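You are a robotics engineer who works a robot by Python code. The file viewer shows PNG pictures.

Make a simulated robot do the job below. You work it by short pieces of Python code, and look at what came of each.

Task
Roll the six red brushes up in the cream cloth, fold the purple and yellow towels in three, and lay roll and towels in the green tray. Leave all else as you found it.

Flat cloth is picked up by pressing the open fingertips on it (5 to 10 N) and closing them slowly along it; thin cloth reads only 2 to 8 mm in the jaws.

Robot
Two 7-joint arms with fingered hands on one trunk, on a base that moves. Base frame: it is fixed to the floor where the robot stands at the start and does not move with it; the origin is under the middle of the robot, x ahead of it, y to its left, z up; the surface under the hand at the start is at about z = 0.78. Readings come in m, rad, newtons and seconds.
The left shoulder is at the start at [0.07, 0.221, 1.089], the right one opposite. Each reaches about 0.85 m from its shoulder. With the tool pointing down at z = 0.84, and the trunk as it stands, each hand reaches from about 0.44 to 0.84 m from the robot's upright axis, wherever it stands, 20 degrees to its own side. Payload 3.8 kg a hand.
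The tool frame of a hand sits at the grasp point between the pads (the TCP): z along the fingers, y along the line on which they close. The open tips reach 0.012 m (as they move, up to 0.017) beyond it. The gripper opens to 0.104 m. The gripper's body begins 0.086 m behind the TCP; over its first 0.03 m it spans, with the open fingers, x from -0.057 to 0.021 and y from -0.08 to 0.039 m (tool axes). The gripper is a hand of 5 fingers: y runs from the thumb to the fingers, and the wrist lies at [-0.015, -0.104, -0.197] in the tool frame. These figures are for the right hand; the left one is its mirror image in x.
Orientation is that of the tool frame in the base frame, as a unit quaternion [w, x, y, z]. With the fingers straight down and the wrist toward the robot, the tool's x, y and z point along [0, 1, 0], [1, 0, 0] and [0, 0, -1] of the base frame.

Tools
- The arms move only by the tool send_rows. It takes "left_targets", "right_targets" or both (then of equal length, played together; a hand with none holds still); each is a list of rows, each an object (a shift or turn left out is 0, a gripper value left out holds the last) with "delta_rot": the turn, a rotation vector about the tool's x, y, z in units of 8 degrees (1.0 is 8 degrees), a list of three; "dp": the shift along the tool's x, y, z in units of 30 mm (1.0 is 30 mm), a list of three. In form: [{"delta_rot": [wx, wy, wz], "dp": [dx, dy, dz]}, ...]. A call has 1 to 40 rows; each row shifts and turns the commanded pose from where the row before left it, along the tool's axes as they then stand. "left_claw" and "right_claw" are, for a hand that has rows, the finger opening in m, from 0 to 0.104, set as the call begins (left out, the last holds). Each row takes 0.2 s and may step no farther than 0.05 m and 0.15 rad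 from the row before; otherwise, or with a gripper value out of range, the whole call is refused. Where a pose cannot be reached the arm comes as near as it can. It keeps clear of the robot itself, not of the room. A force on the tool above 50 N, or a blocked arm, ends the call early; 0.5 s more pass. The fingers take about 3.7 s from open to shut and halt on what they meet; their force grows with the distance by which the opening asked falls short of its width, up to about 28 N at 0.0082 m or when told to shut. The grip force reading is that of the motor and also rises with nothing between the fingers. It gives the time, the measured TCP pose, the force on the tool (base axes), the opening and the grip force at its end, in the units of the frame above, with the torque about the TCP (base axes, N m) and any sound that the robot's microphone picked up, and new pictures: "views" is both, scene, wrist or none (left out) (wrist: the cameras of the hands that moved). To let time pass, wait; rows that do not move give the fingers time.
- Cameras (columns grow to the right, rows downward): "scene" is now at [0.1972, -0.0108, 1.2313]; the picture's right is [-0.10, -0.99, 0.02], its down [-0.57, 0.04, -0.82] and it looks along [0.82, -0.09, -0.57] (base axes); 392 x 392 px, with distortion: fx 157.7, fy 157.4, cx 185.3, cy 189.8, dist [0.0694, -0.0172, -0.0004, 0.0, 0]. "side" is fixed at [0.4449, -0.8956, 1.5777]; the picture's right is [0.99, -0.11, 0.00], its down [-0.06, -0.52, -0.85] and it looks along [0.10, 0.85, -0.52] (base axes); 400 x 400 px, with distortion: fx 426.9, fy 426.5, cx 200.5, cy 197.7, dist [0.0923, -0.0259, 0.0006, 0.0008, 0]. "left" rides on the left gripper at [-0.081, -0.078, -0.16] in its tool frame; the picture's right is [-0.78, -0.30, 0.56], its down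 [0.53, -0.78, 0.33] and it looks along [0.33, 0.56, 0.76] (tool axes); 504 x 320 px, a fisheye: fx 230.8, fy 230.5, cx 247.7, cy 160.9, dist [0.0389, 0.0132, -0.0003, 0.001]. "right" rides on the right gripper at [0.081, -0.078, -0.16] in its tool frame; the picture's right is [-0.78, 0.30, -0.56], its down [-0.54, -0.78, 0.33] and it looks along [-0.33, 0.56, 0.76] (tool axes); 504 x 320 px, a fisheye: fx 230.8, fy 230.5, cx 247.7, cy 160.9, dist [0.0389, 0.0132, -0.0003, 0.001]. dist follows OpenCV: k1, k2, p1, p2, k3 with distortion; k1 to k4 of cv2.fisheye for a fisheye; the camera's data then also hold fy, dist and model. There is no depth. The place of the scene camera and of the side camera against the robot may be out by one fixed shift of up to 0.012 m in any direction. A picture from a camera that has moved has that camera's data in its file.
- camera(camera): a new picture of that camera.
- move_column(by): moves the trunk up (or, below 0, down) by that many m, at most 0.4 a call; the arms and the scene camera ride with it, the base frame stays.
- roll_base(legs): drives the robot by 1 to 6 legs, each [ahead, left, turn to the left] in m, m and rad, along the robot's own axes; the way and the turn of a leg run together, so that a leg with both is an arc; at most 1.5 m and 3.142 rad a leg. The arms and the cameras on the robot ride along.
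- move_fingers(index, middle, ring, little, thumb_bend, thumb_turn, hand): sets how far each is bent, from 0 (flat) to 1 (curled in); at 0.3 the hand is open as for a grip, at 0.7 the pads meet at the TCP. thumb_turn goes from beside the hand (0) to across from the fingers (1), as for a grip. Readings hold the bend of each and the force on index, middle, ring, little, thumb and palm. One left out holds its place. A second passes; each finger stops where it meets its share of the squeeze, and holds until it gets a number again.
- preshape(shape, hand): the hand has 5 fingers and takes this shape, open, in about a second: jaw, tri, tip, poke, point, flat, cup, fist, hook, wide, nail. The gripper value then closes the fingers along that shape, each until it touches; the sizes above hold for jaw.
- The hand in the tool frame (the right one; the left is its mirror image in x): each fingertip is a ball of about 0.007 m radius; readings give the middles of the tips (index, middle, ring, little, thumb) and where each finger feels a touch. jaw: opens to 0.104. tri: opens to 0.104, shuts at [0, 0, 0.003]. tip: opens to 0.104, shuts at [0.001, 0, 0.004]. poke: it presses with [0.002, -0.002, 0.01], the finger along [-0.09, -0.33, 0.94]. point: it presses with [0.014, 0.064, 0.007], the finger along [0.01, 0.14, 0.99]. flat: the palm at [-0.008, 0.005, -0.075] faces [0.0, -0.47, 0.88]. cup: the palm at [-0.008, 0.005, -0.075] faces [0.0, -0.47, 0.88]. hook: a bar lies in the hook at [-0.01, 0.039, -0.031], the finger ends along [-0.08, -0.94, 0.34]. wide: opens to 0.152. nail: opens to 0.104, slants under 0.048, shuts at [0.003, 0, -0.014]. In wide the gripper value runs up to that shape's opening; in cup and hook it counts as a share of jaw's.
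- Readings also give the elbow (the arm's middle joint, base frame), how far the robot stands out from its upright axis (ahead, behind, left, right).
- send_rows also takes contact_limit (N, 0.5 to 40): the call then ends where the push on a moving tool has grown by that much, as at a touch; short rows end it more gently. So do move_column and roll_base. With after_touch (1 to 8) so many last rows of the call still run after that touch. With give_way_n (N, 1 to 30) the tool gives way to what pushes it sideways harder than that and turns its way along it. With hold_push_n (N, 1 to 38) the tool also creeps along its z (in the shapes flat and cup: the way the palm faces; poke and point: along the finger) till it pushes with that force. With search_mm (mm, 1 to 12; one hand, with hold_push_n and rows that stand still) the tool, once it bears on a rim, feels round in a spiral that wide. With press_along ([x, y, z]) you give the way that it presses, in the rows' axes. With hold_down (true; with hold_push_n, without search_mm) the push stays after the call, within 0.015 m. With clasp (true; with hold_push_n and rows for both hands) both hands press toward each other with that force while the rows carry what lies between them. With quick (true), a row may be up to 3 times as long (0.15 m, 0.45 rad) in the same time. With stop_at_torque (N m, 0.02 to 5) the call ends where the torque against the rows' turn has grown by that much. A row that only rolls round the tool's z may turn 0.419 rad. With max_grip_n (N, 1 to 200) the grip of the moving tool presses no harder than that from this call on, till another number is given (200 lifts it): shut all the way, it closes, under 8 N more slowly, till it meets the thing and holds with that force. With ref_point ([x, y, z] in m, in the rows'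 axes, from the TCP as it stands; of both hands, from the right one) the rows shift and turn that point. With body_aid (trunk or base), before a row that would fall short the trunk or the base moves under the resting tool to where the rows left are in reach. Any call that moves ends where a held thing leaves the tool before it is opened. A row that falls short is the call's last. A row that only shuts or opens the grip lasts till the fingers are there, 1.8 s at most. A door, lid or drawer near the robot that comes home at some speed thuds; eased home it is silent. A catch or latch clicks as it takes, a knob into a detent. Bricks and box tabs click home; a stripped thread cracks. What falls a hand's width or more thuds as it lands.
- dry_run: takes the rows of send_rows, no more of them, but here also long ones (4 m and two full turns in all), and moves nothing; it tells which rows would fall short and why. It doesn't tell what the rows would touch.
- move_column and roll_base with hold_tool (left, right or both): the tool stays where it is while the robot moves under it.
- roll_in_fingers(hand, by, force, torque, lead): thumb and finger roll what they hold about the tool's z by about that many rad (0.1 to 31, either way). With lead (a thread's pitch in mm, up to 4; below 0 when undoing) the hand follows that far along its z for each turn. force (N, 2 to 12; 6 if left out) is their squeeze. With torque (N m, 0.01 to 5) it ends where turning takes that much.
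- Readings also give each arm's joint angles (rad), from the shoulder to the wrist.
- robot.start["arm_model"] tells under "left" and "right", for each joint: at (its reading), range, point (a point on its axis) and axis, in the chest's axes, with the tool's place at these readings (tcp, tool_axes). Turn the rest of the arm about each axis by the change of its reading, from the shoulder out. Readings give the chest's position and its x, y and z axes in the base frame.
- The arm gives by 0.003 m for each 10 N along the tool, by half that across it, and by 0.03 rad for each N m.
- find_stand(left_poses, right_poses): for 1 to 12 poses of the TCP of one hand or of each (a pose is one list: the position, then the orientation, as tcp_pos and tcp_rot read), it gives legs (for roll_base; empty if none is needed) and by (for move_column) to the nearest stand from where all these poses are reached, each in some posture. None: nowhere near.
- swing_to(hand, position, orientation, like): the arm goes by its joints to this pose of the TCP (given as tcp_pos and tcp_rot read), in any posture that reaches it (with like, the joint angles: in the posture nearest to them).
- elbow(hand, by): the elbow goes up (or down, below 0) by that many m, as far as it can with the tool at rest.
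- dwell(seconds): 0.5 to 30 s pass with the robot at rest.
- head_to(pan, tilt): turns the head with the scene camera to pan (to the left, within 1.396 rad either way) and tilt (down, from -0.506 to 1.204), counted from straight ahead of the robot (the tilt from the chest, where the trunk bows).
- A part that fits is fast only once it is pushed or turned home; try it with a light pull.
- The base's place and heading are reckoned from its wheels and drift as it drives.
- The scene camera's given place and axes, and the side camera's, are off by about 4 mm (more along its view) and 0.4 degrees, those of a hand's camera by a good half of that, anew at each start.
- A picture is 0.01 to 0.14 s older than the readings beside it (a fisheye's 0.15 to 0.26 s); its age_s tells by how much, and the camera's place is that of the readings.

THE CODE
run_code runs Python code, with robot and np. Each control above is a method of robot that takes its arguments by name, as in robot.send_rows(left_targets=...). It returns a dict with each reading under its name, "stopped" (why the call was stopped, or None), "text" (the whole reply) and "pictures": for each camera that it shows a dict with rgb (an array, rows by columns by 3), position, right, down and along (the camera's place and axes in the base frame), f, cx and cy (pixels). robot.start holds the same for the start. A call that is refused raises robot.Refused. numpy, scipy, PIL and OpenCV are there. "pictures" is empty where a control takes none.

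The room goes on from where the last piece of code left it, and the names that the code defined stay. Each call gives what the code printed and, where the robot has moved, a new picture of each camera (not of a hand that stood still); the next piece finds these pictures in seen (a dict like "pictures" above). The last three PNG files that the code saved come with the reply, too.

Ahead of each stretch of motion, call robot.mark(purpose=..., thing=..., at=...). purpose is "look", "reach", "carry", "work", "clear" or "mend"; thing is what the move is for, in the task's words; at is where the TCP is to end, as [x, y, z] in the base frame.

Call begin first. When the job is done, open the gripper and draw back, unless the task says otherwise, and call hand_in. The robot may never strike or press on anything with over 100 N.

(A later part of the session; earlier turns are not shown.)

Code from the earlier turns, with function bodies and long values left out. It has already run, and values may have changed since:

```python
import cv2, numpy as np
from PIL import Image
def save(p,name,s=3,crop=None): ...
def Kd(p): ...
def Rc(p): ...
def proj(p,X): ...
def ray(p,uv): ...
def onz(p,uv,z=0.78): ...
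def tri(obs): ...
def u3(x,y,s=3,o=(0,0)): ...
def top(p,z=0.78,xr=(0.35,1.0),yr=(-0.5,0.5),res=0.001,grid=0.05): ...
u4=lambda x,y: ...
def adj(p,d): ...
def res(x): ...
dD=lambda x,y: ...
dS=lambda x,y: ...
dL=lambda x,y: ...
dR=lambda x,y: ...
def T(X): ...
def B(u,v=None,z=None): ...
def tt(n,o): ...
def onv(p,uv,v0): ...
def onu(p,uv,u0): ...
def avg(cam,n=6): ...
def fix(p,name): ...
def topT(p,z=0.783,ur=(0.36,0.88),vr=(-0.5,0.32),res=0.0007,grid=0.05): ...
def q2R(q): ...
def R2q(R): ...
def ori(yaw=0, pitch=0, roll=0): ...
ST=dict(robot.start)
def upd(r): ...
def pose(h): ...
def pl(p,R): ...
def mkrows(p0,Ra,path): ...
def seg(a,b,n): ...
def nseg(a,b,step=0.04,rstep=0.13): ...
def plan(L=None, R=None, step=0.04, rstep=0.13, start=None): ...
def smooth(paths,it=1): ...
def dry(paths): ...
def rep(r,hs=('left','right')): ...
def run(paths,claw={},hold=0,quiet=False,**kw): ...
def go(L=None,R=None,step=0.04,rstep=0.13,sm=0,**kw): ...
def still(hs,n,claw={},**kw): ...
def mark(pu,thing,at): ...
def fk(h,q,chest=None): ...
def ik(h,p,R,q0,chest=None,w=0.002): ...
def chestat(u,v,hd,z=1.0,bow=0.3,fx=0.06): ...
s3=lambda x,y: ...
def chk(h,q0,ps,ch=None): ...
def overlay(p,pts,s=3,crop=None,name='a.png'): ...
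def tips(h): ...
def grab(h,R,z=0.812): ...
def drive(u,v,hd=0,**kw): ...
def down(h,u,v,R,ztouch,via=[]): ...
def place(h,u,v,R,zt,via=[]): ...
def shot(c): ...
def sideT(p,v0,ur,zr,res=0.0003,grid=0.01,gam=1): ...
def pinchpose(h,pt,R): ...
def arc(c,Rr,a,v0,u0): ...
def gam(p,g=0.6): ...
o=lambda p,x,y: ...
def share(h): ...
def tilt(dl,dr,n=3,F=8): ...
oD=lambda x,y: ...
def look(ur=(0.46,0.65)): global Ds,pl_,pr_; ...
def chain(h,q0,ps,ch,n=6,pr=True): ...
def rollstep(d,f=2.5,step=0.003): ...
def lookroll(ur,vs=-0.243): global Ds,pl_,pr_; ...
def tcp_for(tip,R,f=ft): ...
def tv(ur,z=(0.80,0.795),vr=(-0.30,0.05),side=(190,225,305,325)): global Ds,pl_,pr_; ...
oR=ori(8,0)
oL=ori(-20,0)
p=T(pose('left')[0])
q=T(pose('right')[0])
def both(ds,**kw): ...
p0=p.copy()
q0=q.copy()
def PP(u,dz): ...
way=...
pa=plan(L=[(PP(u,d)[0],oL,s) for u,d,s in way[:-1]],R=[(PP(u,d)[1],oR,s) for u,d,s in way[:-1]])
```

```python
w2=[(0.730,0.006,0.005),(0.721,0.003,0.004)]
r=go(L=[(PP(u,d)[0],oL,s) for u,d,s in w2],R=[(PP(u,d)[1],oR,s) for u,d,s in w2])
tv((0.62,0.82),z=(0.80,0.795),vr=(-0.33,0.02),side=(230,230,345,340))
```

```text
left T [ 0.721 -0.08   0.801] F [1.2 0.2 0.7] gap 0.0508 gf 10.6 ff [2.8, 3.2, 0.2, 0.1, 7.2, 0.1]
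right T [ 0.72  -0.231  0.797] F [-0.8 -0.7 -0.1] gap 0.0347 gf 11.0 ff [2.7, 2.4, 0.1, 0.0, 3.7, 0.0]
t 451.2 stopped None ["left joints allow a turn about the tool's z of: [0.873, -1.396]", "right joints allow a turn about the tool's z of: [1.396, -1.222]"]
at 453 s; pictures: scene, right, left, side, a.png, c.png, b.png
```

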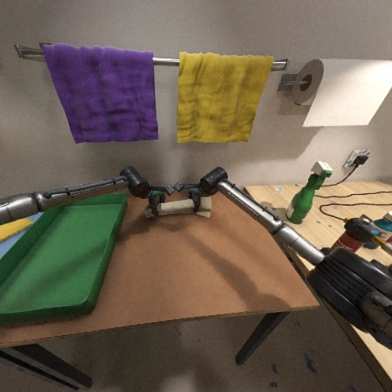

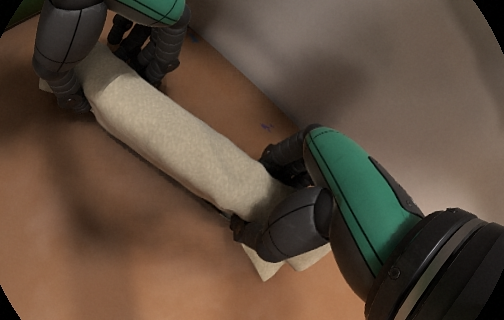

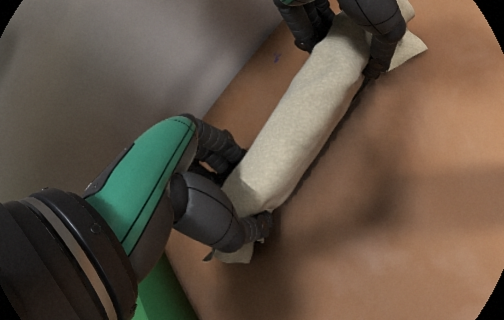

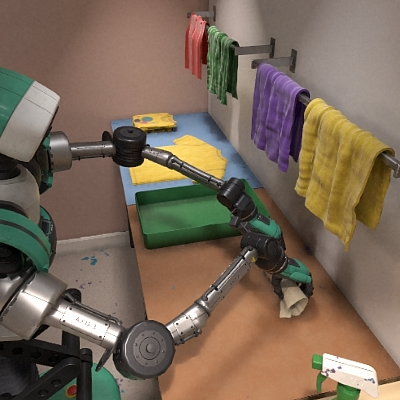

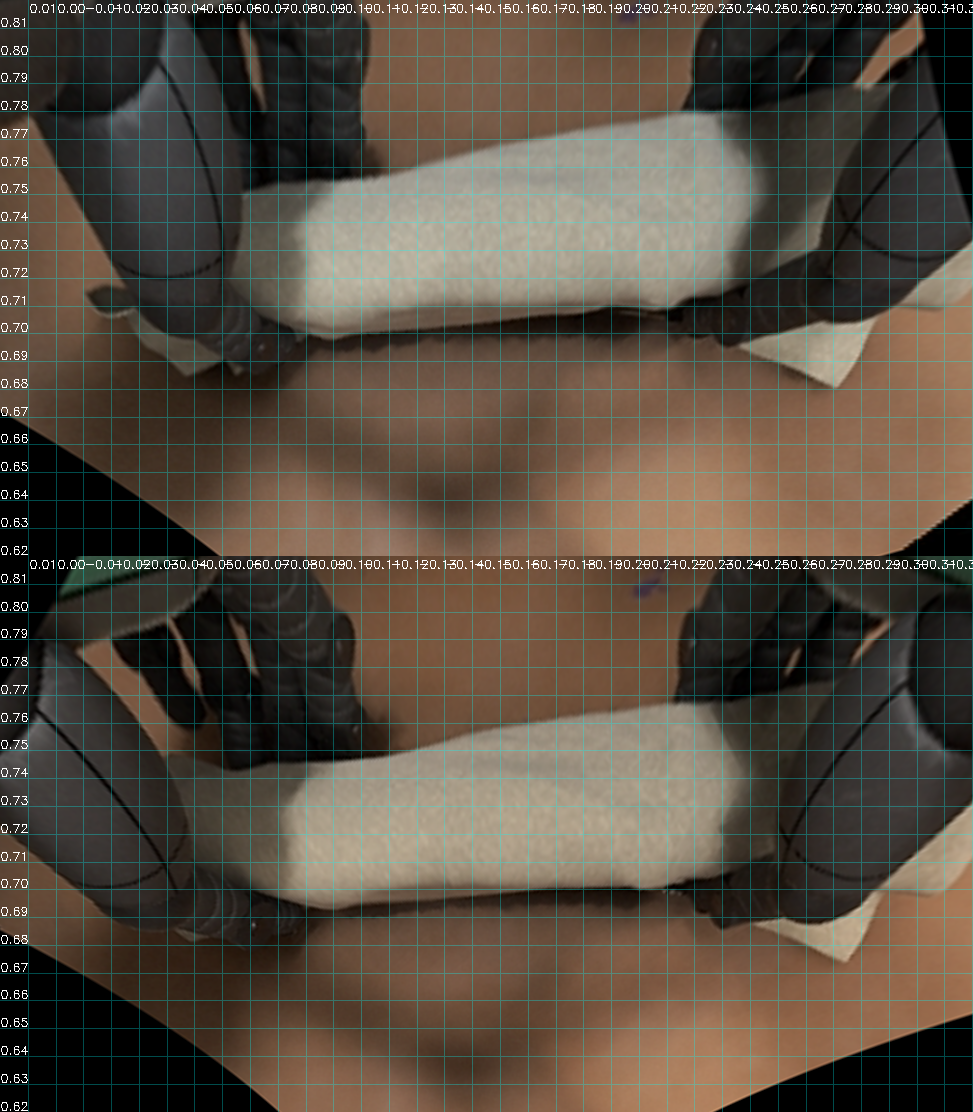

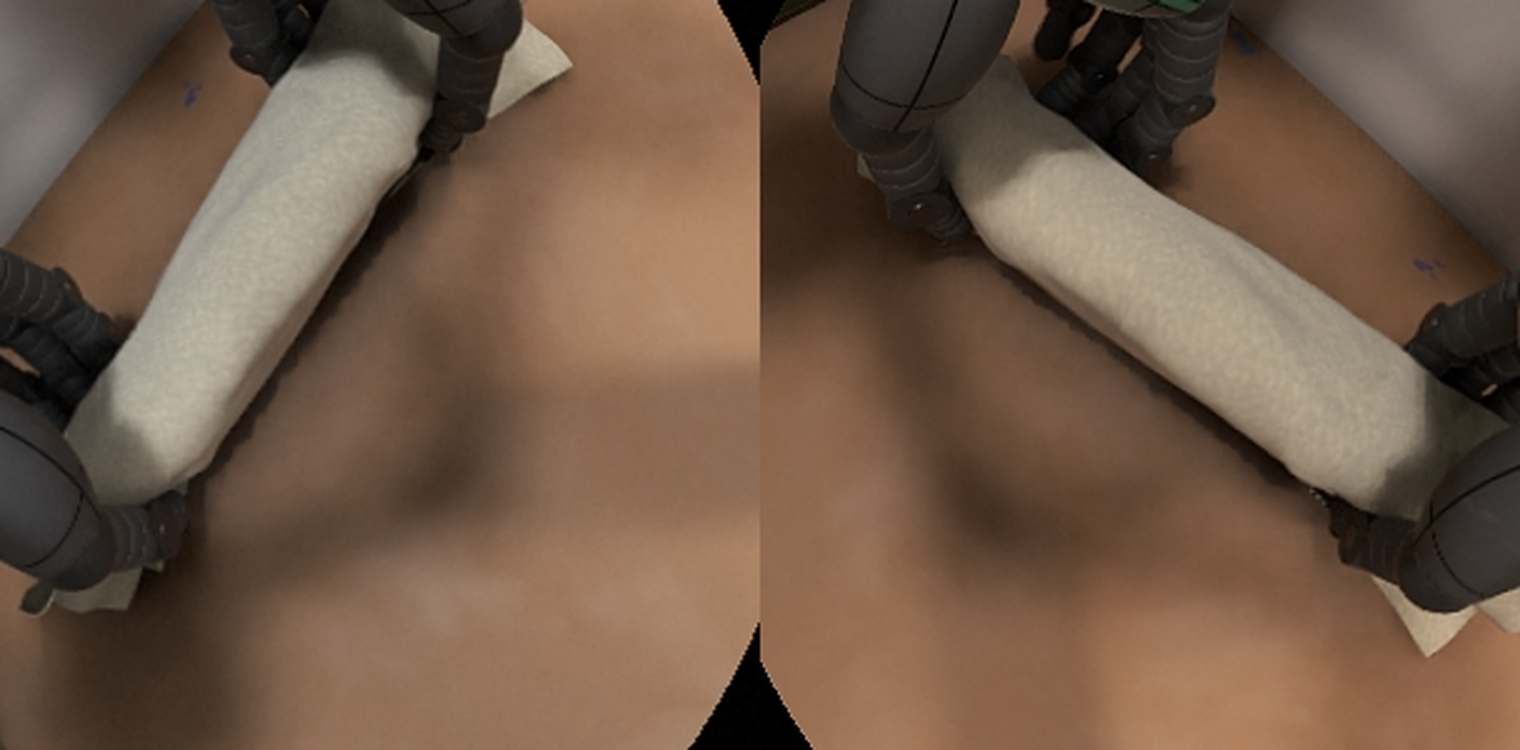

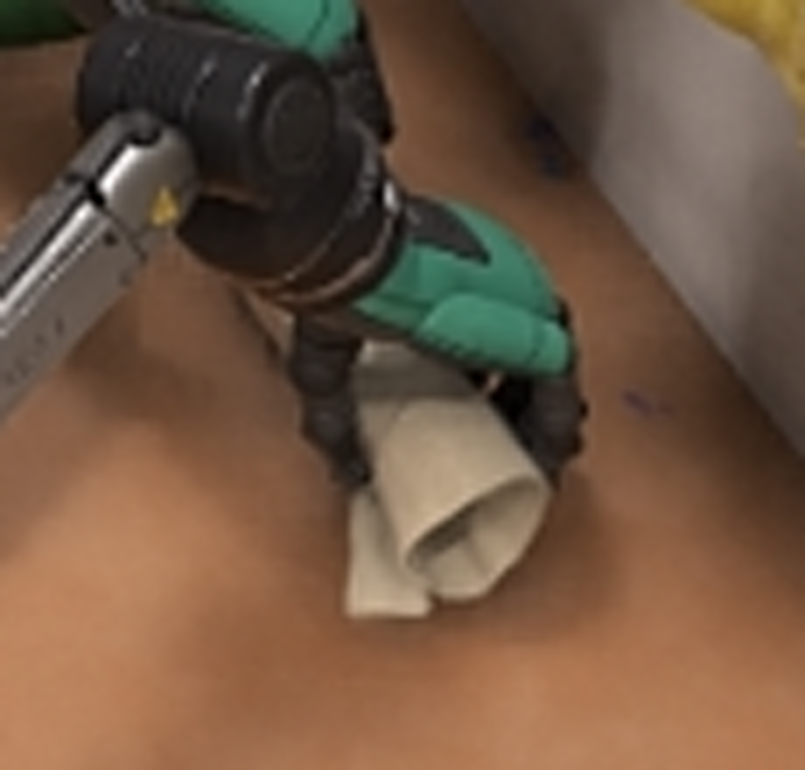

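```python
r=upd(robot.camera(camera='side'));rep(r,['left','right'])
for h in ('left','right'): print(np.round([T(x) for x in tips(h)],4))
Ds=fix(avg('side',6),'side')
Image.fromarray(sideT(gam(Ds,1.1),-0.29,(0.66,0.80),(0.76,0.87),0.00014,0.01)).save('a.png')
pl_=fix(avg('left',3),'left');pr_=fix(avg('right',3),'right')
save(gam(pl_,0.6),'b.png',5,(180,100,380,290));save(gam(pr_,0.6),'c.png',5,(150,120,350,300))
```

```text
left T [ 0.721 -0.08   0.801] F [1.2 0.2 0.7] gap 0.0508 gf 10.6 ff [2.8, 3.2, 0.2, 0.1, 7.2, 0.1]
right T [ 0.72  -0.231  0.797] F [-0.8 -0.7 -0.1] gap 0.0347 gf 11.0 ff [2.7, 2.4, 0.1, 0.0, 3.7, 0.0]
t 451.2 stopped None ['taken']
[[ 0.752 -0.096  0.797]
 [ 0.752 -0.08   0.797]
 [ 0.754 -0.063  0.801]
 [ 0.761 -0.049  0.814]
 [ 0.686 -0.072  0.799]]
[[ 0.743 -0.222  0.794]
 [ 0.741 -0.238  0.793]
 [ 0.743 -0.255  0.796]
 [ 0.744 -0.27   0.808]
 [ 0.689 -0.234  0.794]]
at 454 s; pictures: a.png, b.png, c.png
```

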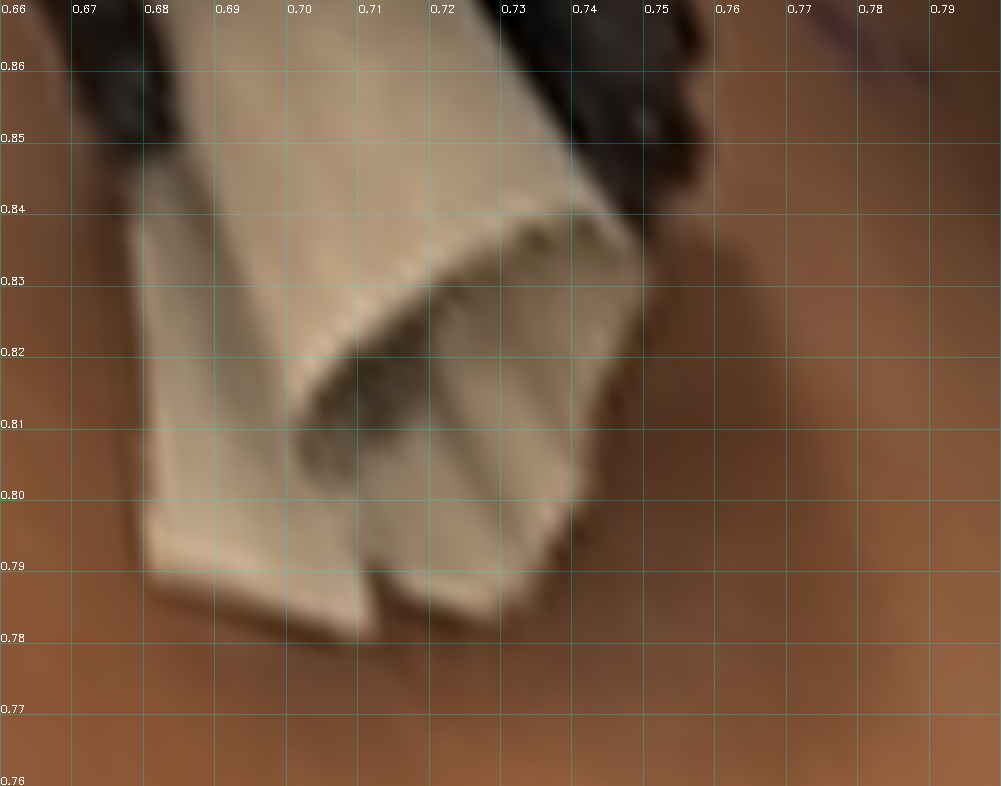

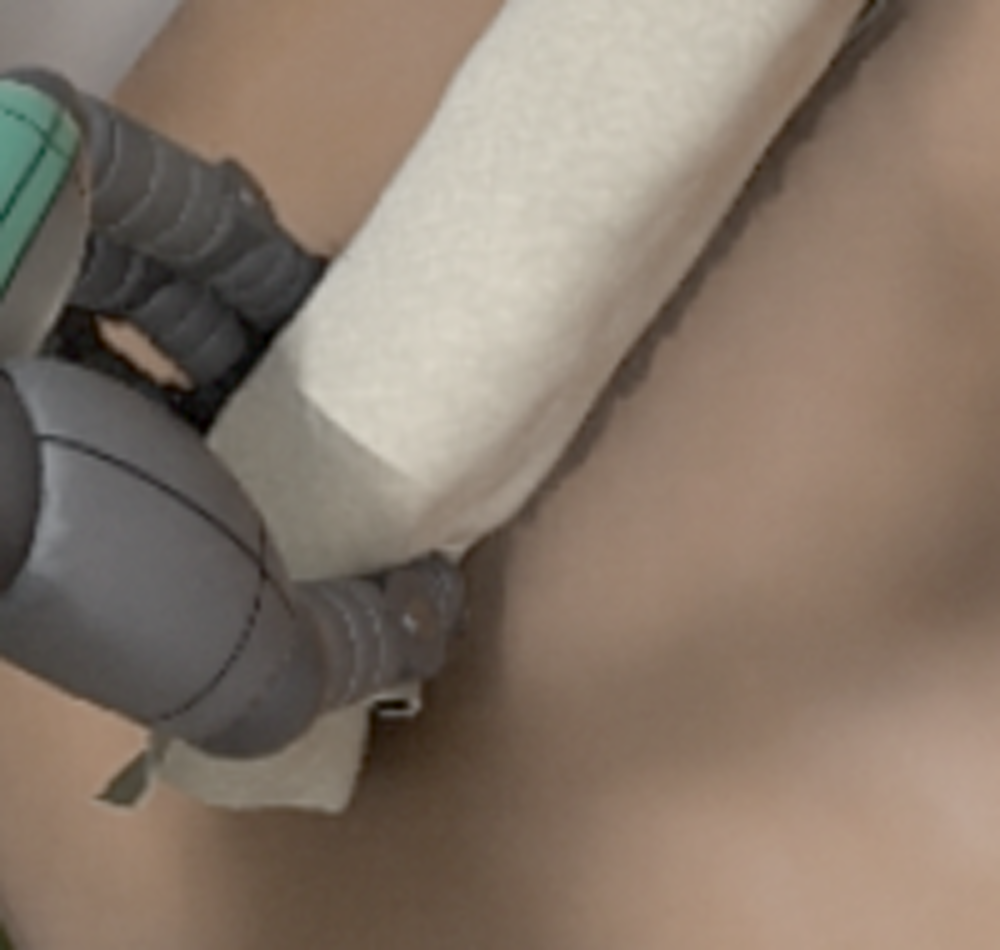

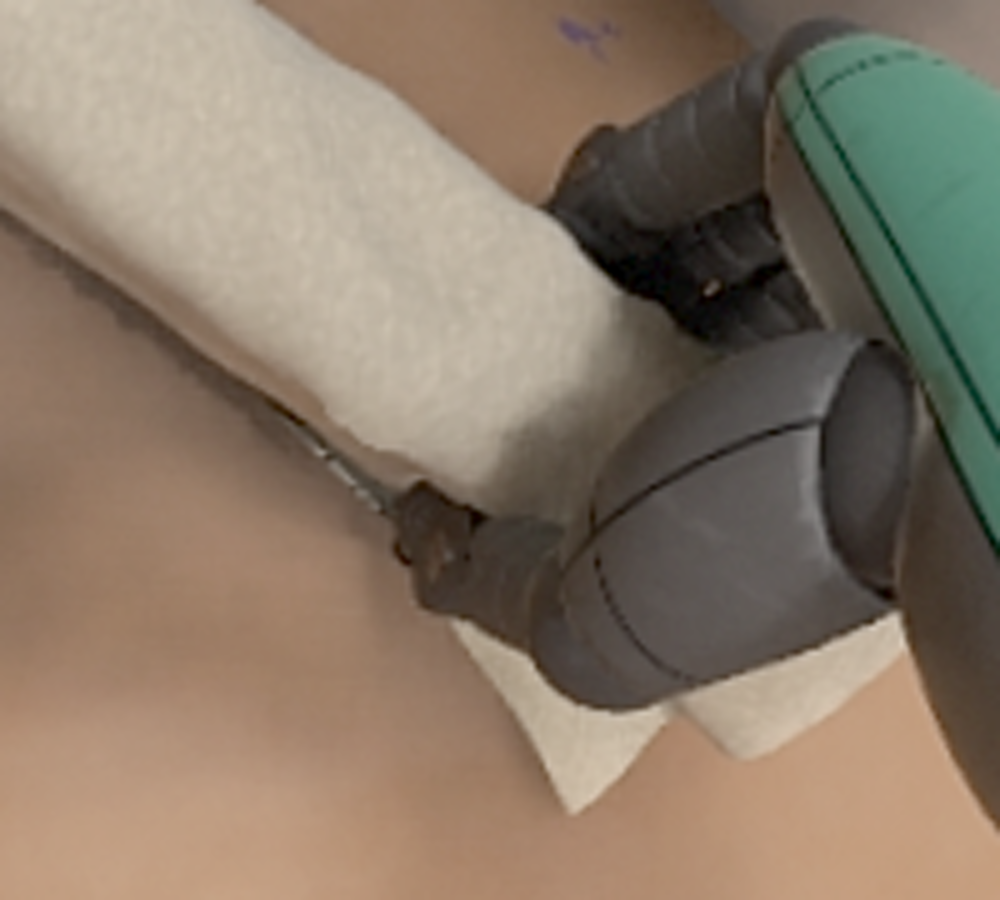

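```python
mark('clear','the roll of cream cloth',(0.70,-0.157,0.87))
p=T(pose('left')[0]);q=T(pose('right')[0])
r=still(['left','right'],9,claw={'left':0.075,'right':0.075})
if r['stopped'] or ST['left_gripper_opening' if 'left_gripper_opening' in ST else [k for k in ST if k.startswith('left') and ('open' in k or 'claw' in k or 'gap' in k or 'width' in k)][0]]<0.06:
    print('again');r=still(['left','right'],4,claw={'left':0.075,'right':0.075})
print([k for k in ST if k.startswith('left')])
```

```text
left T [ 0.721 -0.082  0.802] F [ 0.3 -0.4  0.3] gap 0.0734 gf 0.0 ff [0.0, 0.1, 0.0, 0.1, 0.0, 0.1]
right T [ 0.72  -0.231  0.797] F [-0.  -0.1 -0.2] gap 0.0757 gf 0.1 ff [0.0, 0.0, 0.0, 0.1, 0.1, 0.0]
t 456.4 stopped None ["left joints allow a turn about the tool's z of: [0.873, -1.396]", "right joints allow a turn about the tool's z of: [1.396, -1.222]"]
['left_tcp_pos', 'left_tcp_rot', 'left_force', 'left_torque', 'left_finger_gap', 'left_grasp_force', 'left_shape', 'left_bend', 'left_finger forces', 'left_fingertips', 'left_joint angles', 'left_elbow', "left joints allow a turn about the tool's z of", 'left_mean force', 'left_touch', 'left hand out of reach, approached as far as the arm can']
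at 456 s; pictures: scene, right, left, side
```

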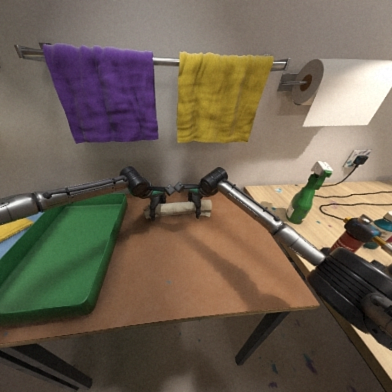

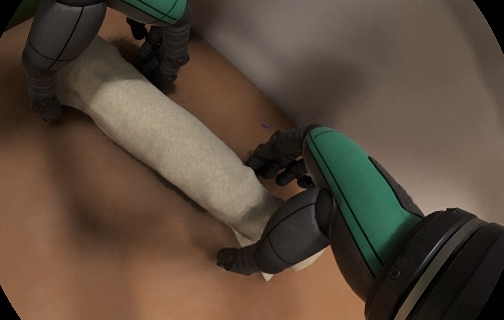

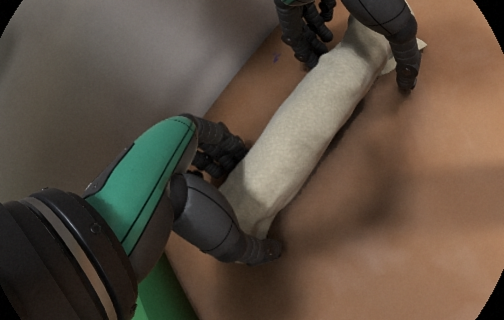

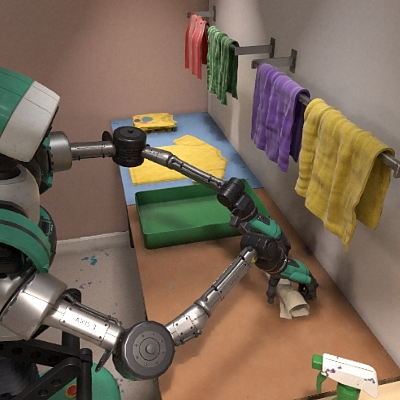

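```python
tv((0.62,0.82),z=(0.80,0.795),vr=(-0.33,0.02),side=(230,230,345,340))
print(ST['left_joint angles'],ST['right_joint angles'],T(ST['left_elbow']),T(ST['right_elbow']))
print({k:ST[k] for k in ST if not k.startswith('left') and not k.startswith('right') and k not in('text','pictures')})
```

```text
[1.667, 0.368, -1.669, 1.192, 1.148, -0.85, 0.648] [1.148, 0.428, -0.855, 1.333, 0.609, -1.206, 0.501] [0.389 0.189 1.056] [ 0.341 -0.432  0.944]
{'stopped': None, 't': 456.4, 'trunk travel left (down, up)': [-0.174, 0.283], 'robot x, y, heading': [0.0518, -0.1057, 0.129], 'stands out': [0.76, 0.36, 0.37, 0.4], 'chest position': [0.0825, -0.0999, 1.0981], 'chest axes': [[0.9704, 0.1233, -0.2077], [-0.126, 0.992, 0.0], [0.2061, 0.0262, 0.9782]], 'head pan, tilt': [-0.103, 0.394], 'arm_model': {'left': {'at': [2.54713, 0.03752, -1.48999, 0.44296, 1.54392, -1.71077, 0.41574], 'range': [[-1.15192, 2.96706], [-0.40143, 2.56563], [-2.56563, 2.56563], [0.03491, 2.51327], [-2.86234, 2.86234], [-2.00713, 2.00713], [-3.00197, 3.00197]], 'point': [[0.0397, 0.1522, 0.0002], [0.0397, 0.2212, 0.0002], [0.0887, 0.2245, 0.0727], [0.2017, 0.2027, 0.2442], [0.261, 0.1885, 0.3346], [0.3693, 0.1009, 0.5088], [0.4111, 0.1008, 0.473]], 'axis': [[0.0, -1.0, 0.0001], [-0.8286, 0.0, 0.5598], [-0.5595, -0.0376, -0.828], [0.8276, -0.0807, -0.5555], [-0.4857, 0.393, -0.7808], [-0.259, -0.9178, -0.3009], [-0.759, 0.0007, 0.6511]], 'slides': [False, False, False, False, False, False, False], 'tcp': [0.5137, 0.0855, 0.3386], 'tool_axes': [[-0.0044, 1.0, -0.0062], [0.9768, 0.0057, 0.2142], [0.2143, -0.0051, -0.9768]]}, 'right': {'at': [0.27855, 2.43089, 0.72466, 1.3439, -0.89291, 1.66836, -2.79794], 'range': [[-1.15192, 2.96706], [-0.40143, 2.56563], [-2.56563, 2.56563], [0.03491, 2.51327], [-2.86234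, 2.86234], [-2.00713, 2.00713], [-3.00197, 3.00197]], 'point': [[0.0397, -0.152, 0.0002], [0.0397, -0.221, 0.0002], [0.0214, -0.2782, 0.0641], [-0.0035, -0.3967, 0.2314], [0.043, -0.3828, 0.329], [0.1631, -0.3064, 0.5007], [0.2048, -0.3067, 0.4648]], 'axis': [[0.0, -1.0, 0.0001], [-0.9614, 0.0, -0.2752], [-0.2086, -0.6523, 0.7287], [-0.7717, 0.5675, 0.2872], [0.5385, 0.3427, 0.7698], [-0.2203, 0.939, -0.2639], [0.7569, -0.006, -0.6535]], 'slides': [False, False, False, False, False, False, False], 'tcp': [0.3069, -0.293, 0.3299], 'tool_axes': [[-0.0001, 1.0, -0.0094], [0.9774, 0.0021, 0.2112], [0.2112, -0.0092, -0.9774]]}}, 'stopped in row 8 (left hand)': "the force on the tool changed by as much as was asked; the commanded pose now lies on the row's line, as far along as the tool got", 'stopped in row 6 (right hand)': "the force on the tool changed by as much as was asked; the commanded pose now lies on the row's line, as far along as the tool got", 'stopped in row 4 (right hand)': "the force on the tool changed by as much as was asked; the commanded pose now lies on the row's line, as far along as the tool got", 'stopped in row 7 (right hand)': "the force on the tool changed by as much as was asked; the commanded pose now lies on the row's line, as far along as the tool got", 'stopped in row 3 (right hand)': "the force on the tool changed by as much as was asked; the commanded pose now lies on the row's line, as far along as the tool got", 'stopped in row 2 (right hand)': "the force on the tool changed by as much as was asked; the commanded pose now lies on the row's line, as far along as the tool got", 'stopped in row 5 (left hand)': "the force on the tool changed by as much as was asked; the commanded pose now lies on the row's line, as far along as the tool got", 'stopped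 in row 7 (left hand)': "the force on the tool changed by as much as was asked; the commanded pose now lies on the row's line, as far along as the tool got", 'stopped in row 3 (left hand)': "the force on the tool changed by as much as was asked; the commanded pose now lies on the row's line, as far along as the tool got", 'stopped in row 6 (left hand)': "the force on the tool changed by as much as was asked; the commanded pose now lies on the row's line, as far along as the tool got", 'stopped in row 5 (right hand)': "the force on the tool changed by as much as was asked; the commanded pose now lies on the row's line, as far along as the tool got", 'stopped in row 15 (right hand)': "the force on the tool changed by as much as was asked; the commanded pose now lies on the row's line, as far along as the tool got", 'stopped in row 8 (right hand)': "the force on the tool changed by as much as was asked; the commanded pose now lies on the row's line, as far along as the tool got", 'taken': ''}
at 456 s; pictures: a.png, c.png, b.png
```

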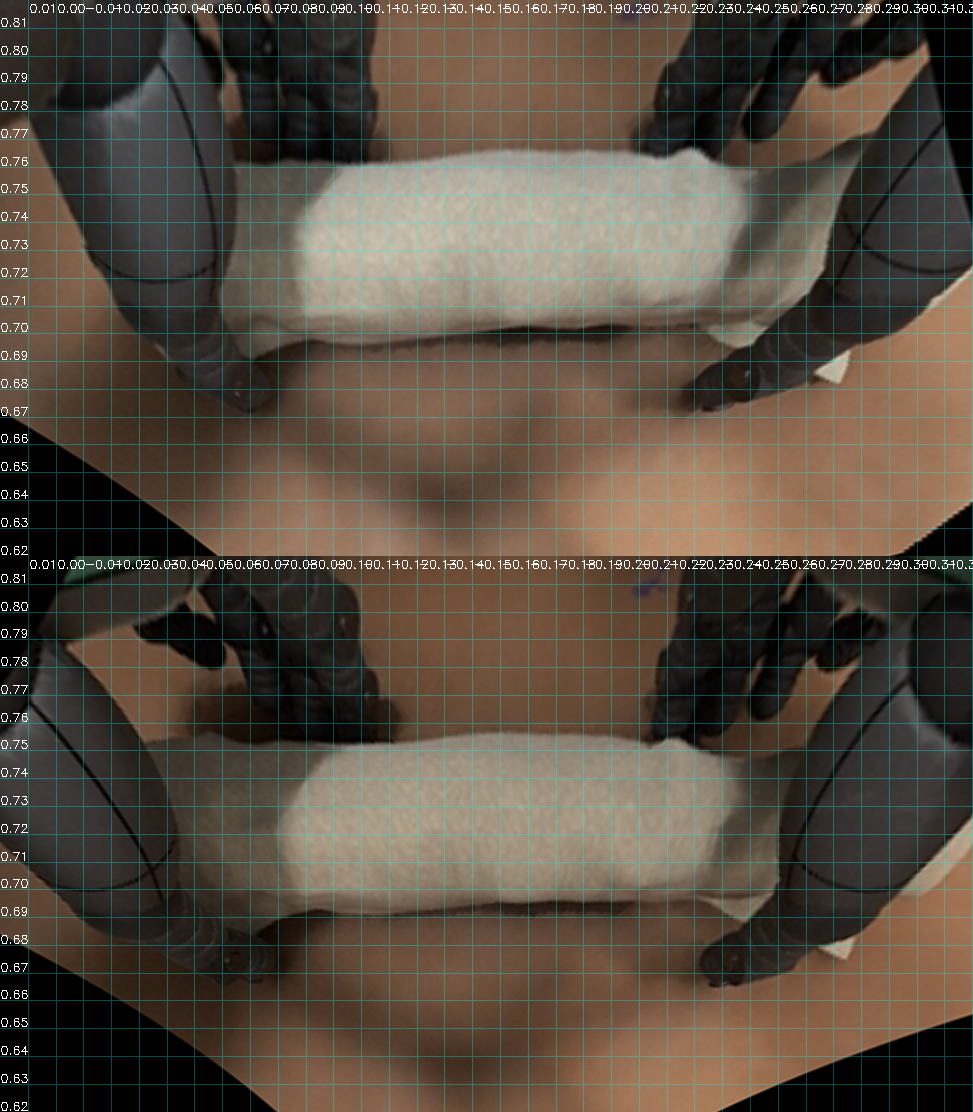

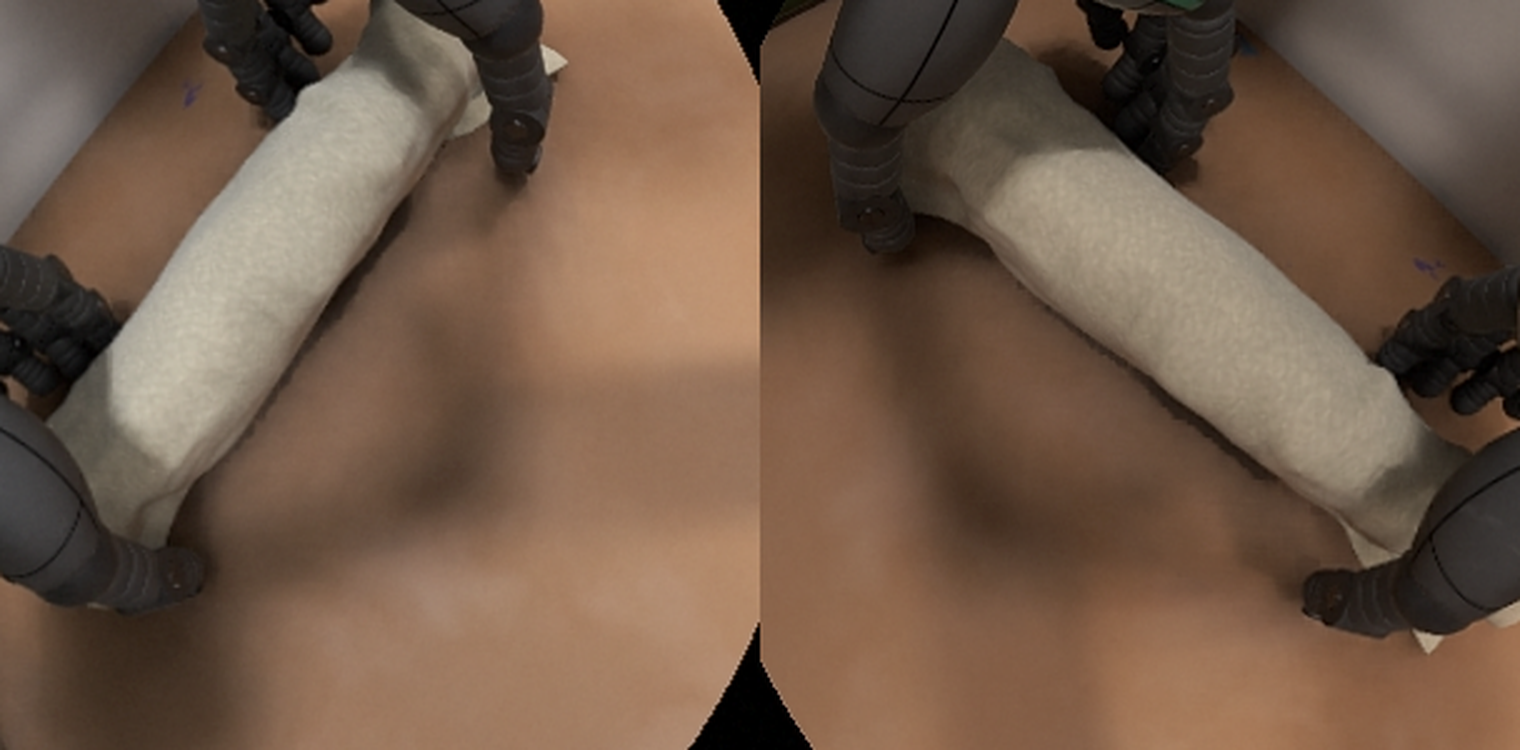

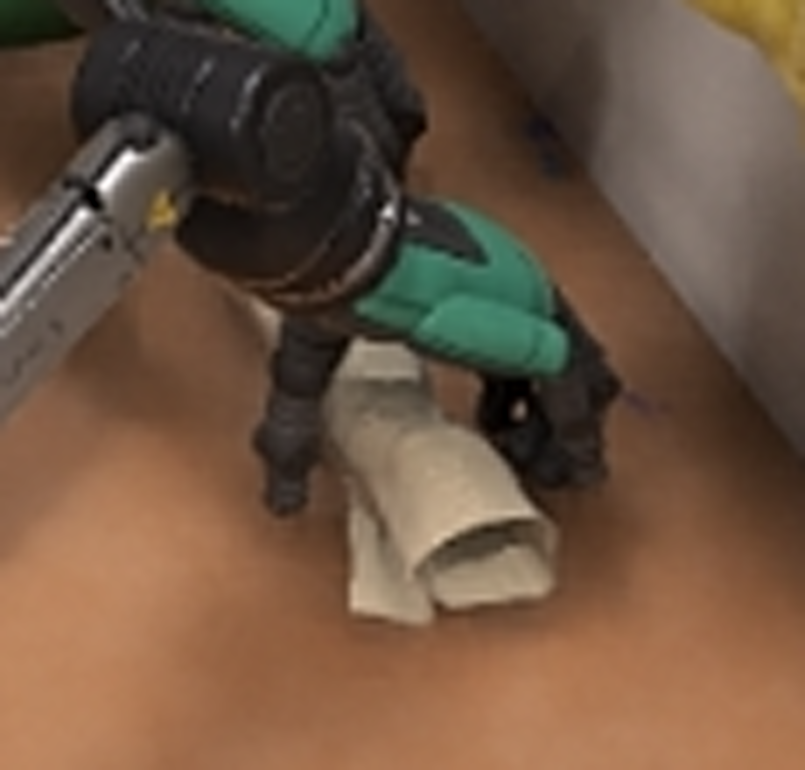

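```python
qL=np.array(ST['left_joint angles']);qR=np.array(ST['right_joint angles'])
for bu,bv in [(0.038,-0.111),(0.08,-0.06),(0.08,0.0)]:
    print('base',bu,bv)
    ch=chestat(bu,bv,0,1.0997,0.207,0.03);dv=bv+0.111
    chain('left',qL,[((0.70,-0.08+dv,0.87),ori(-15,5)),((0.68,0.05,0.95),ori(-5,65)),((0.67,0.111,1.03),ori(0,120)),((0.745,0.111,1.09),ori(0,120)),((0.60,0.111,1.25),ori(0,100)),((0.5,0.111,1.3),ori(0,90))],ch)
    chain('right',qR,[((0.70,-0.23+dv,0.87),ori(8,5)),((0.68,-0.15,0.95),ori(3,65)),((0.67,-0.086,1.03),ori(0,120)),((0.745,-0.086,1.09),ori(0,120)),((0.60,-0.086,1.25),ori(0,100)),((0.5,-0.086,1.3),ori(0,90))],ch)
```

```text
base 0.038 -0.111
l [ 0.7  -0.08  0.87] [ 1.76  0.48 -1.65  1.46  1.01 -0.97  0.92] 0.0 0.0 elb [0.38 0.22 1.09] wr [ 0.59 -0.03  1.06]
l [0.68 0.05 0.95] [ 1.37  1.01 -1.57  2.   -0.74 -1.03  1.97] 0.0 0.0 elb [0.27 0.34 1.02] wr [0.46 0.08 0.94]
l [0.67  0.111 1.03 ] [ 1.29  0.78 -1.61  1.41 -1.62 -1.68  2.51] 0.0 0.0 elb [0.31 0.3  0.98] wr [0.55 0.13 0.84]
l [0.745 0.111 1.09 ] [ 1.42  0.64 -1.56  1.14 -1.56 -1.52  2.63] 0.0 0.0 elb [0.34 0.26 1.  ] wr [0.63 0.13 0.9 ]
l [0.6   0.111 1.25 ] [ 1.67  1.28 -1.38  2.27 -0.86 -1.12  1.97] 0.0 0.0 elb [0.22 0.38 1.08] wr [0.42 0.13 1.11]
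l [0.5   0.111 1.3  ] [ 1.86  1.48 -1.16  2.49 -0.19 -0.97  1.64] 0.033 0.033 elb [0.16 0.4  1.11] wr [0.33 0.14 1.21]
r [ 0.7  -0.23  0.87] [ 1.16  0.51 -0.81  1.57  0.6  -1.32  0.58] 0.0 0.0 elb [ 0.34 -0.45  0.96] wr [ 0.58 -0.26  1.06]
r [ 0.68 -0.15  0.95] [ 0.79  0.46 -0.93  1.88 -0.89 -0.93  1.39] 0.0 0.0 elb [ 0.27 -0.44  0.87] wr [ 0.46 -0.18  0.94]
r [ 0.67  -0.086  1.03 ] [ 1.07  0.13 -1.25  1.1  -1.97 -1.47  2.24] 0.0 0.0 elb [ 0.34 -0.34  0.91] wr [ 0.55 -0.1   0.84]
r [ 0.745 -0.086  1.09 ] [ 1.27 -0.03 -1.19  0.74 -1.93 -1.4   2.42] 0.0 0.0 elb [ 0.37 -0.29  0.96] wr [ 0.63 -0.1   0.9 ]
r [ 0.6   -0.086  1.25 ] [ 1.15  0.21 -0.94  1.97 -1.15 -1.03  1.22] 0.0 0.0 elb [ 0.35 -0.37  0.94] wr [ 0.42 -0.1   1.11]
r [ 0.5   -0.086  1.3  ] [ 1.24  0.03 -0.89  2.26 -0.82 -1.35  0.69] 0.0 0.0 elb [ 0.37 -0.32  0.96] wr [ 0.3 -0.1  1.2]
base 0.08 -0.06
l [ 0.7   -0.029  0.87 ] [ 1.77  0.57 -1.66  1.66  0.94 -1.03  1.03] 0.0 0.0 elb [0.41 0.29 1.09] wr [0.59 0.02 1.06]
l [0.68 0.05 0.95] [ 1.45  0.93 -1.71  2.13 -0.7  -1.24  1.89] 0.0 0.0 elb [0.34 0.38 1.02] wr [0.46 0.08 0.94]
l [0.67  0.111 1.03 ] [ 1.37  0.77 -1.77  1.6  -1.58 -1.77  2.31] 0.0 0.0 elb [0.36 0.34 1.  ] wr [0.55 0.13 0.84]
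l [0.745 0.111 1.09 ] [ 1.48  0.66 -1.7   1.39 -1.48 -1.62  2.43] 0.0 0.0 elb [0.38 0.32 1.02] wr [0.63 0.13 0.9 ]
l [0.6   0.111 1.25 ] [ 1.79  1.2  -1.5   2.41 -0.78 -1.29  1.8 ] 0.0 0.0 elb [0.28 0.42 1.1 ] wr [0.42 0.13 1.11]
l [0.5   0.111 1.3  ] [ 1.9   0.99 -1.01  2.49  0.02 -1.55  1.25] 0.064 0.064 elb [0.33 0.39 1.13] wr [0.34 0.08 1.25]
r [ 0.7   -0.179  0.87 ] [ 1.09  0.59 -0.8   1.77  0.59 -1.38  0.66] 0.0 0.0 elb [ 0.36 -0.43  0.95] wr [ 0.58 -0.21  1.06]
r [ 0.68 -0.15  0.95] [ 0.64  0.65 -0.85  2.1  -0.87 -0.94  1.41] 0.0 0.0 elb [ 0.27 -0.44  0.88] wr [ 0.46 -0.18  0.94]
r [ 0.67  -0.086  1.03 ] [ 0.92  0.34 -1.15  1.43 -2.04 -1.4   2.18] 0.0 0.0 elb [ 0.34 -0.35  0.88] wr [ 0.55 -0.1   0.84]
r [ 0.745 -0.086  1.09 ] [ 1.1   0.23 -1.09  1.2  -1.98 -1.3   2.29] 0.0 0.0 elb [ 0.38 -0.32  0.92] wr [ 0.63 -0.1   0.9 ]
r [ 0.6   -0.086  1.25 ] [ 1.04  0.34 -0.86  2.22 -1.08 -1.03  1.12] 0.0 0.0 elb [ 0.37 -0.36  0.92] wr [ 0.42 -0.1   1.11]
r [ 0.5   -0.086  1.3  ] [ 1.2   0.12 -0.83  2.48 -0.74 -1.43  0.58] 0.0 0.0 elb [ 0.41 -0.29  0.95] wr [ 0.3 -0.1  1.2]
base 0.08 0.0
l [0.7   0.031 0.87 ] [ 1.77  0.57 -1.66  1.66  0.94 -1.03  1.03] 0.0 0.0 elb [0.41 0.35 1.09] wr [0.59 0.08 1.06]
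l [0.68 0.05 0.95] [ 1.49  0.72 -1.75  2.06 -0.64 -1.36  1.84] 0.0 0.0 elb [0.38 0.39 1.02] wr [0.46 0.08 0.94]
l [0.67  0.111 1.03 ] [ 1.45  0.6  -1.87  1.56 -1.51 -1.83  2.21] 0.0 0.0 elb [0.39 0.36 1.  ] wr [0.55 0.13 0.84]
l [0.745 0.111 1.09 ] [ 1.54  0.52 -1.79  1.34 -1.4  -1.67  2.34] 0.0 0.0 elb [0.41 0.34 1.02] wr [0.63 0.13 0.9 ]
l [0.6   0.111 1.25 ] [ 1.86  0.96 -1.58  2.36 -0.75 -1.45  1.69] 0.0 0.0 elb [0.34 0.44 1.11] wr [0.42 0.13 1.11]
l [0.5   0.111 1.3  ] [ 1.93  0.74 -1.17  2.49 -0.22 -1.76  1.24] 0.041 0.041 elb [0.38 0.4  1.14] wr [0.32 0.08 1.22]
r [ 0.7   -0.119  0.87 ] [ 1.09  0.59 -0.8   1.77  0.59 -1.38  0.66] 0.0 0.0 elb [ 0.36 -0.37  0.95] wr [ 0.58 -0.15  1.06]
r [ 0.68 -0.15  0.95] [ 0.48  0.76 -0.64  2.15 -0.84 -0.79  1.45] 0.0 0.0 elb [ 0.23 -0.41  0.88] wr [ 0.46 -0.18  0.94]
r [ 0.67  -0.086  1.03 ] [ 0.79  0.45 -0.98  1.53 -2.13 -1.32  2.29] 0.0 0.0 elb [ 0.31 -0.33  0.87] wr [ 0.55 -0.1   0.84]
r [ 0.745 -0.086  1.09 ] [ 0.99  0.34 -0.93  1.31 -2.08 -1.22  2.38] 0.0 0.0 elb [ 0.36 -0.3   0.9 ] wr [ 0.63 -0.1   0.9 ]
r [ 0.6   -0.086  1.25 ] [ 0.92  0.49 -0.69  2.33 -1.   -0.93  1.15] 0.0 0.0 elb [ 0.34 -0.34  0.9 ] wr [ 0.42 -0.1   1.11]
r [ 0.5   -0.086  1.3  ] [ 1.38  0.36 -0.81  2.49 -0.58 -1.58  0.75] 0.029 0.029 elb [ 0.42 -0.3   1.  ] wr [ 0.32 -0.07  1.21]
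at 456 s; pictures: none, as the robot has not moved
```

```python
oT=ori(0,115)
Lw=[((0.719,-0.082,0.83),oL,0.02),((0.712,-0.075,0.865),ori(-18,6),0.03),((0.695,-0.03,0.915),ori(-12,32)),((0.68,0.04,0.98),ori(-6,65)),((0.672,0.095,1.05),ori(-1,96)),((0.685,0.111,1.09),oT)]
Rw=[((0.718,-0.231,0.826),oR,0.02),((0.712,-0.232,0.861),ori(8,6),0.03),((0.695,-0.212,0.912),ori(6,32)),((0.68,-0.16,0.977),ori(3,65)),((0.672,-0.105,1.047),ori(1,96)),((0.685,-0.088,1.087),oT)]
pa=smooth(plan(L=Lw,R=Rw),1);print(len(pa['left']));print(dry(pa))
pb=plan(L=Lw+[((0.75,0.111,1.09),oT)],R=Rw+[((0.75,-0.086,1.087),oT)]);print(dry(pb))
```

```text
21
every row is in reach
left fingertips at the last pose, as now bent (base frame): [[0.65, 0.188, 1.133], [0.649, 0.205, 1.132], [0.642, 0.221, 1.131], [0.63, 0.234, 1.124], [0.687, 0.199, 1.05]]
right fingertips at the last pose, as now bent (base frame): [[0.675, 0.004, 1.128], [0.677, -0.012, 1.129], [0.675, -0.03, 1.127], [0.664, -0.046, 1.123], [0.712, 0.003, 1.047]]
every row is in reach
left fingertips at the last pose, as now bent (base frame): [[0.715, 0.196, 1.133], [0.713, 0.213, 1.132], [0.707, 0.23, 1.131], [0.694, 0.242, 1.124], [0.751, 0.207, 1.05]]
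right fingertips at the last pose, as now bent (base frame): [[0.739, 0.015, 1.128], [0.741, -0.002, 1.129], [0.739, -0.019, 1.127], [0.728, -0.036, 1.123], [0.777, 0.013, 1.047]]
at 456 s; pictures: scene, side
```

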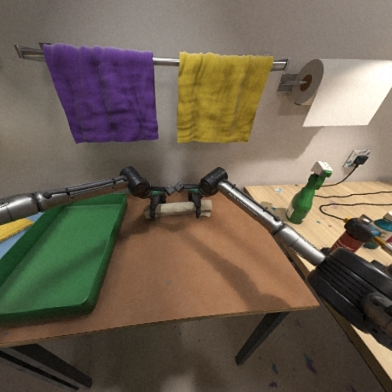

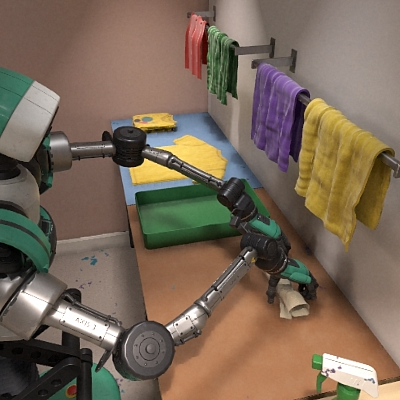

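```python
mark('reach','purple towel',(0.745,0.012,1.09))
r=run(pa)
print(T(ST['left_elbow']),T(ST['right_elbow']),ST['left_joint angles'],ST['right_joint angles'])
pl_=shot('left');pr_=shot('right')
Image.fromarray(np.vstack([gam(pl_,0.7)['rgb'],gam(pr_,0.7)['rgb']])).resize((1260,1600),Image.LANCZOS).save('a.png')
Ds=fix(avg('side',3),'side');save(Ds,'b.png',4,(160,40,400,340))
```

```text
left T [0.684 0.111 1.091] F [ 0.3 -0.5  0. ] gap 0.0734 gf 0.1 ff [0.0, 0.0, 0.0, 0.1, 0.0, 0.0]
right T [ 0.685 -0.087  1.087] F [ 0.8 -0.2  0.1] gap 0.0759 gf 0.0 ff [0.0, 0.0, 0.1, 0.1, 0.0, 0.1]
t 461.2 stopped None ["left joints allow a turn about the tool's z of: [1.745, -3.665]", "right joints allow a turn about the tool's z of: [1.396, -1.222]"]
[0.301 0.319 1.011] [ 0.338 -0.354  0.91 ] [1.384, 0.883, -1.553, 1.599, -1.506, -1.484, 2.419] [1.07, 0.169, -1.108, 1.295, -1.916, -1.234, 2.128]
at 461 s; pictures: scene, right, left, side, a.png, b.png
```

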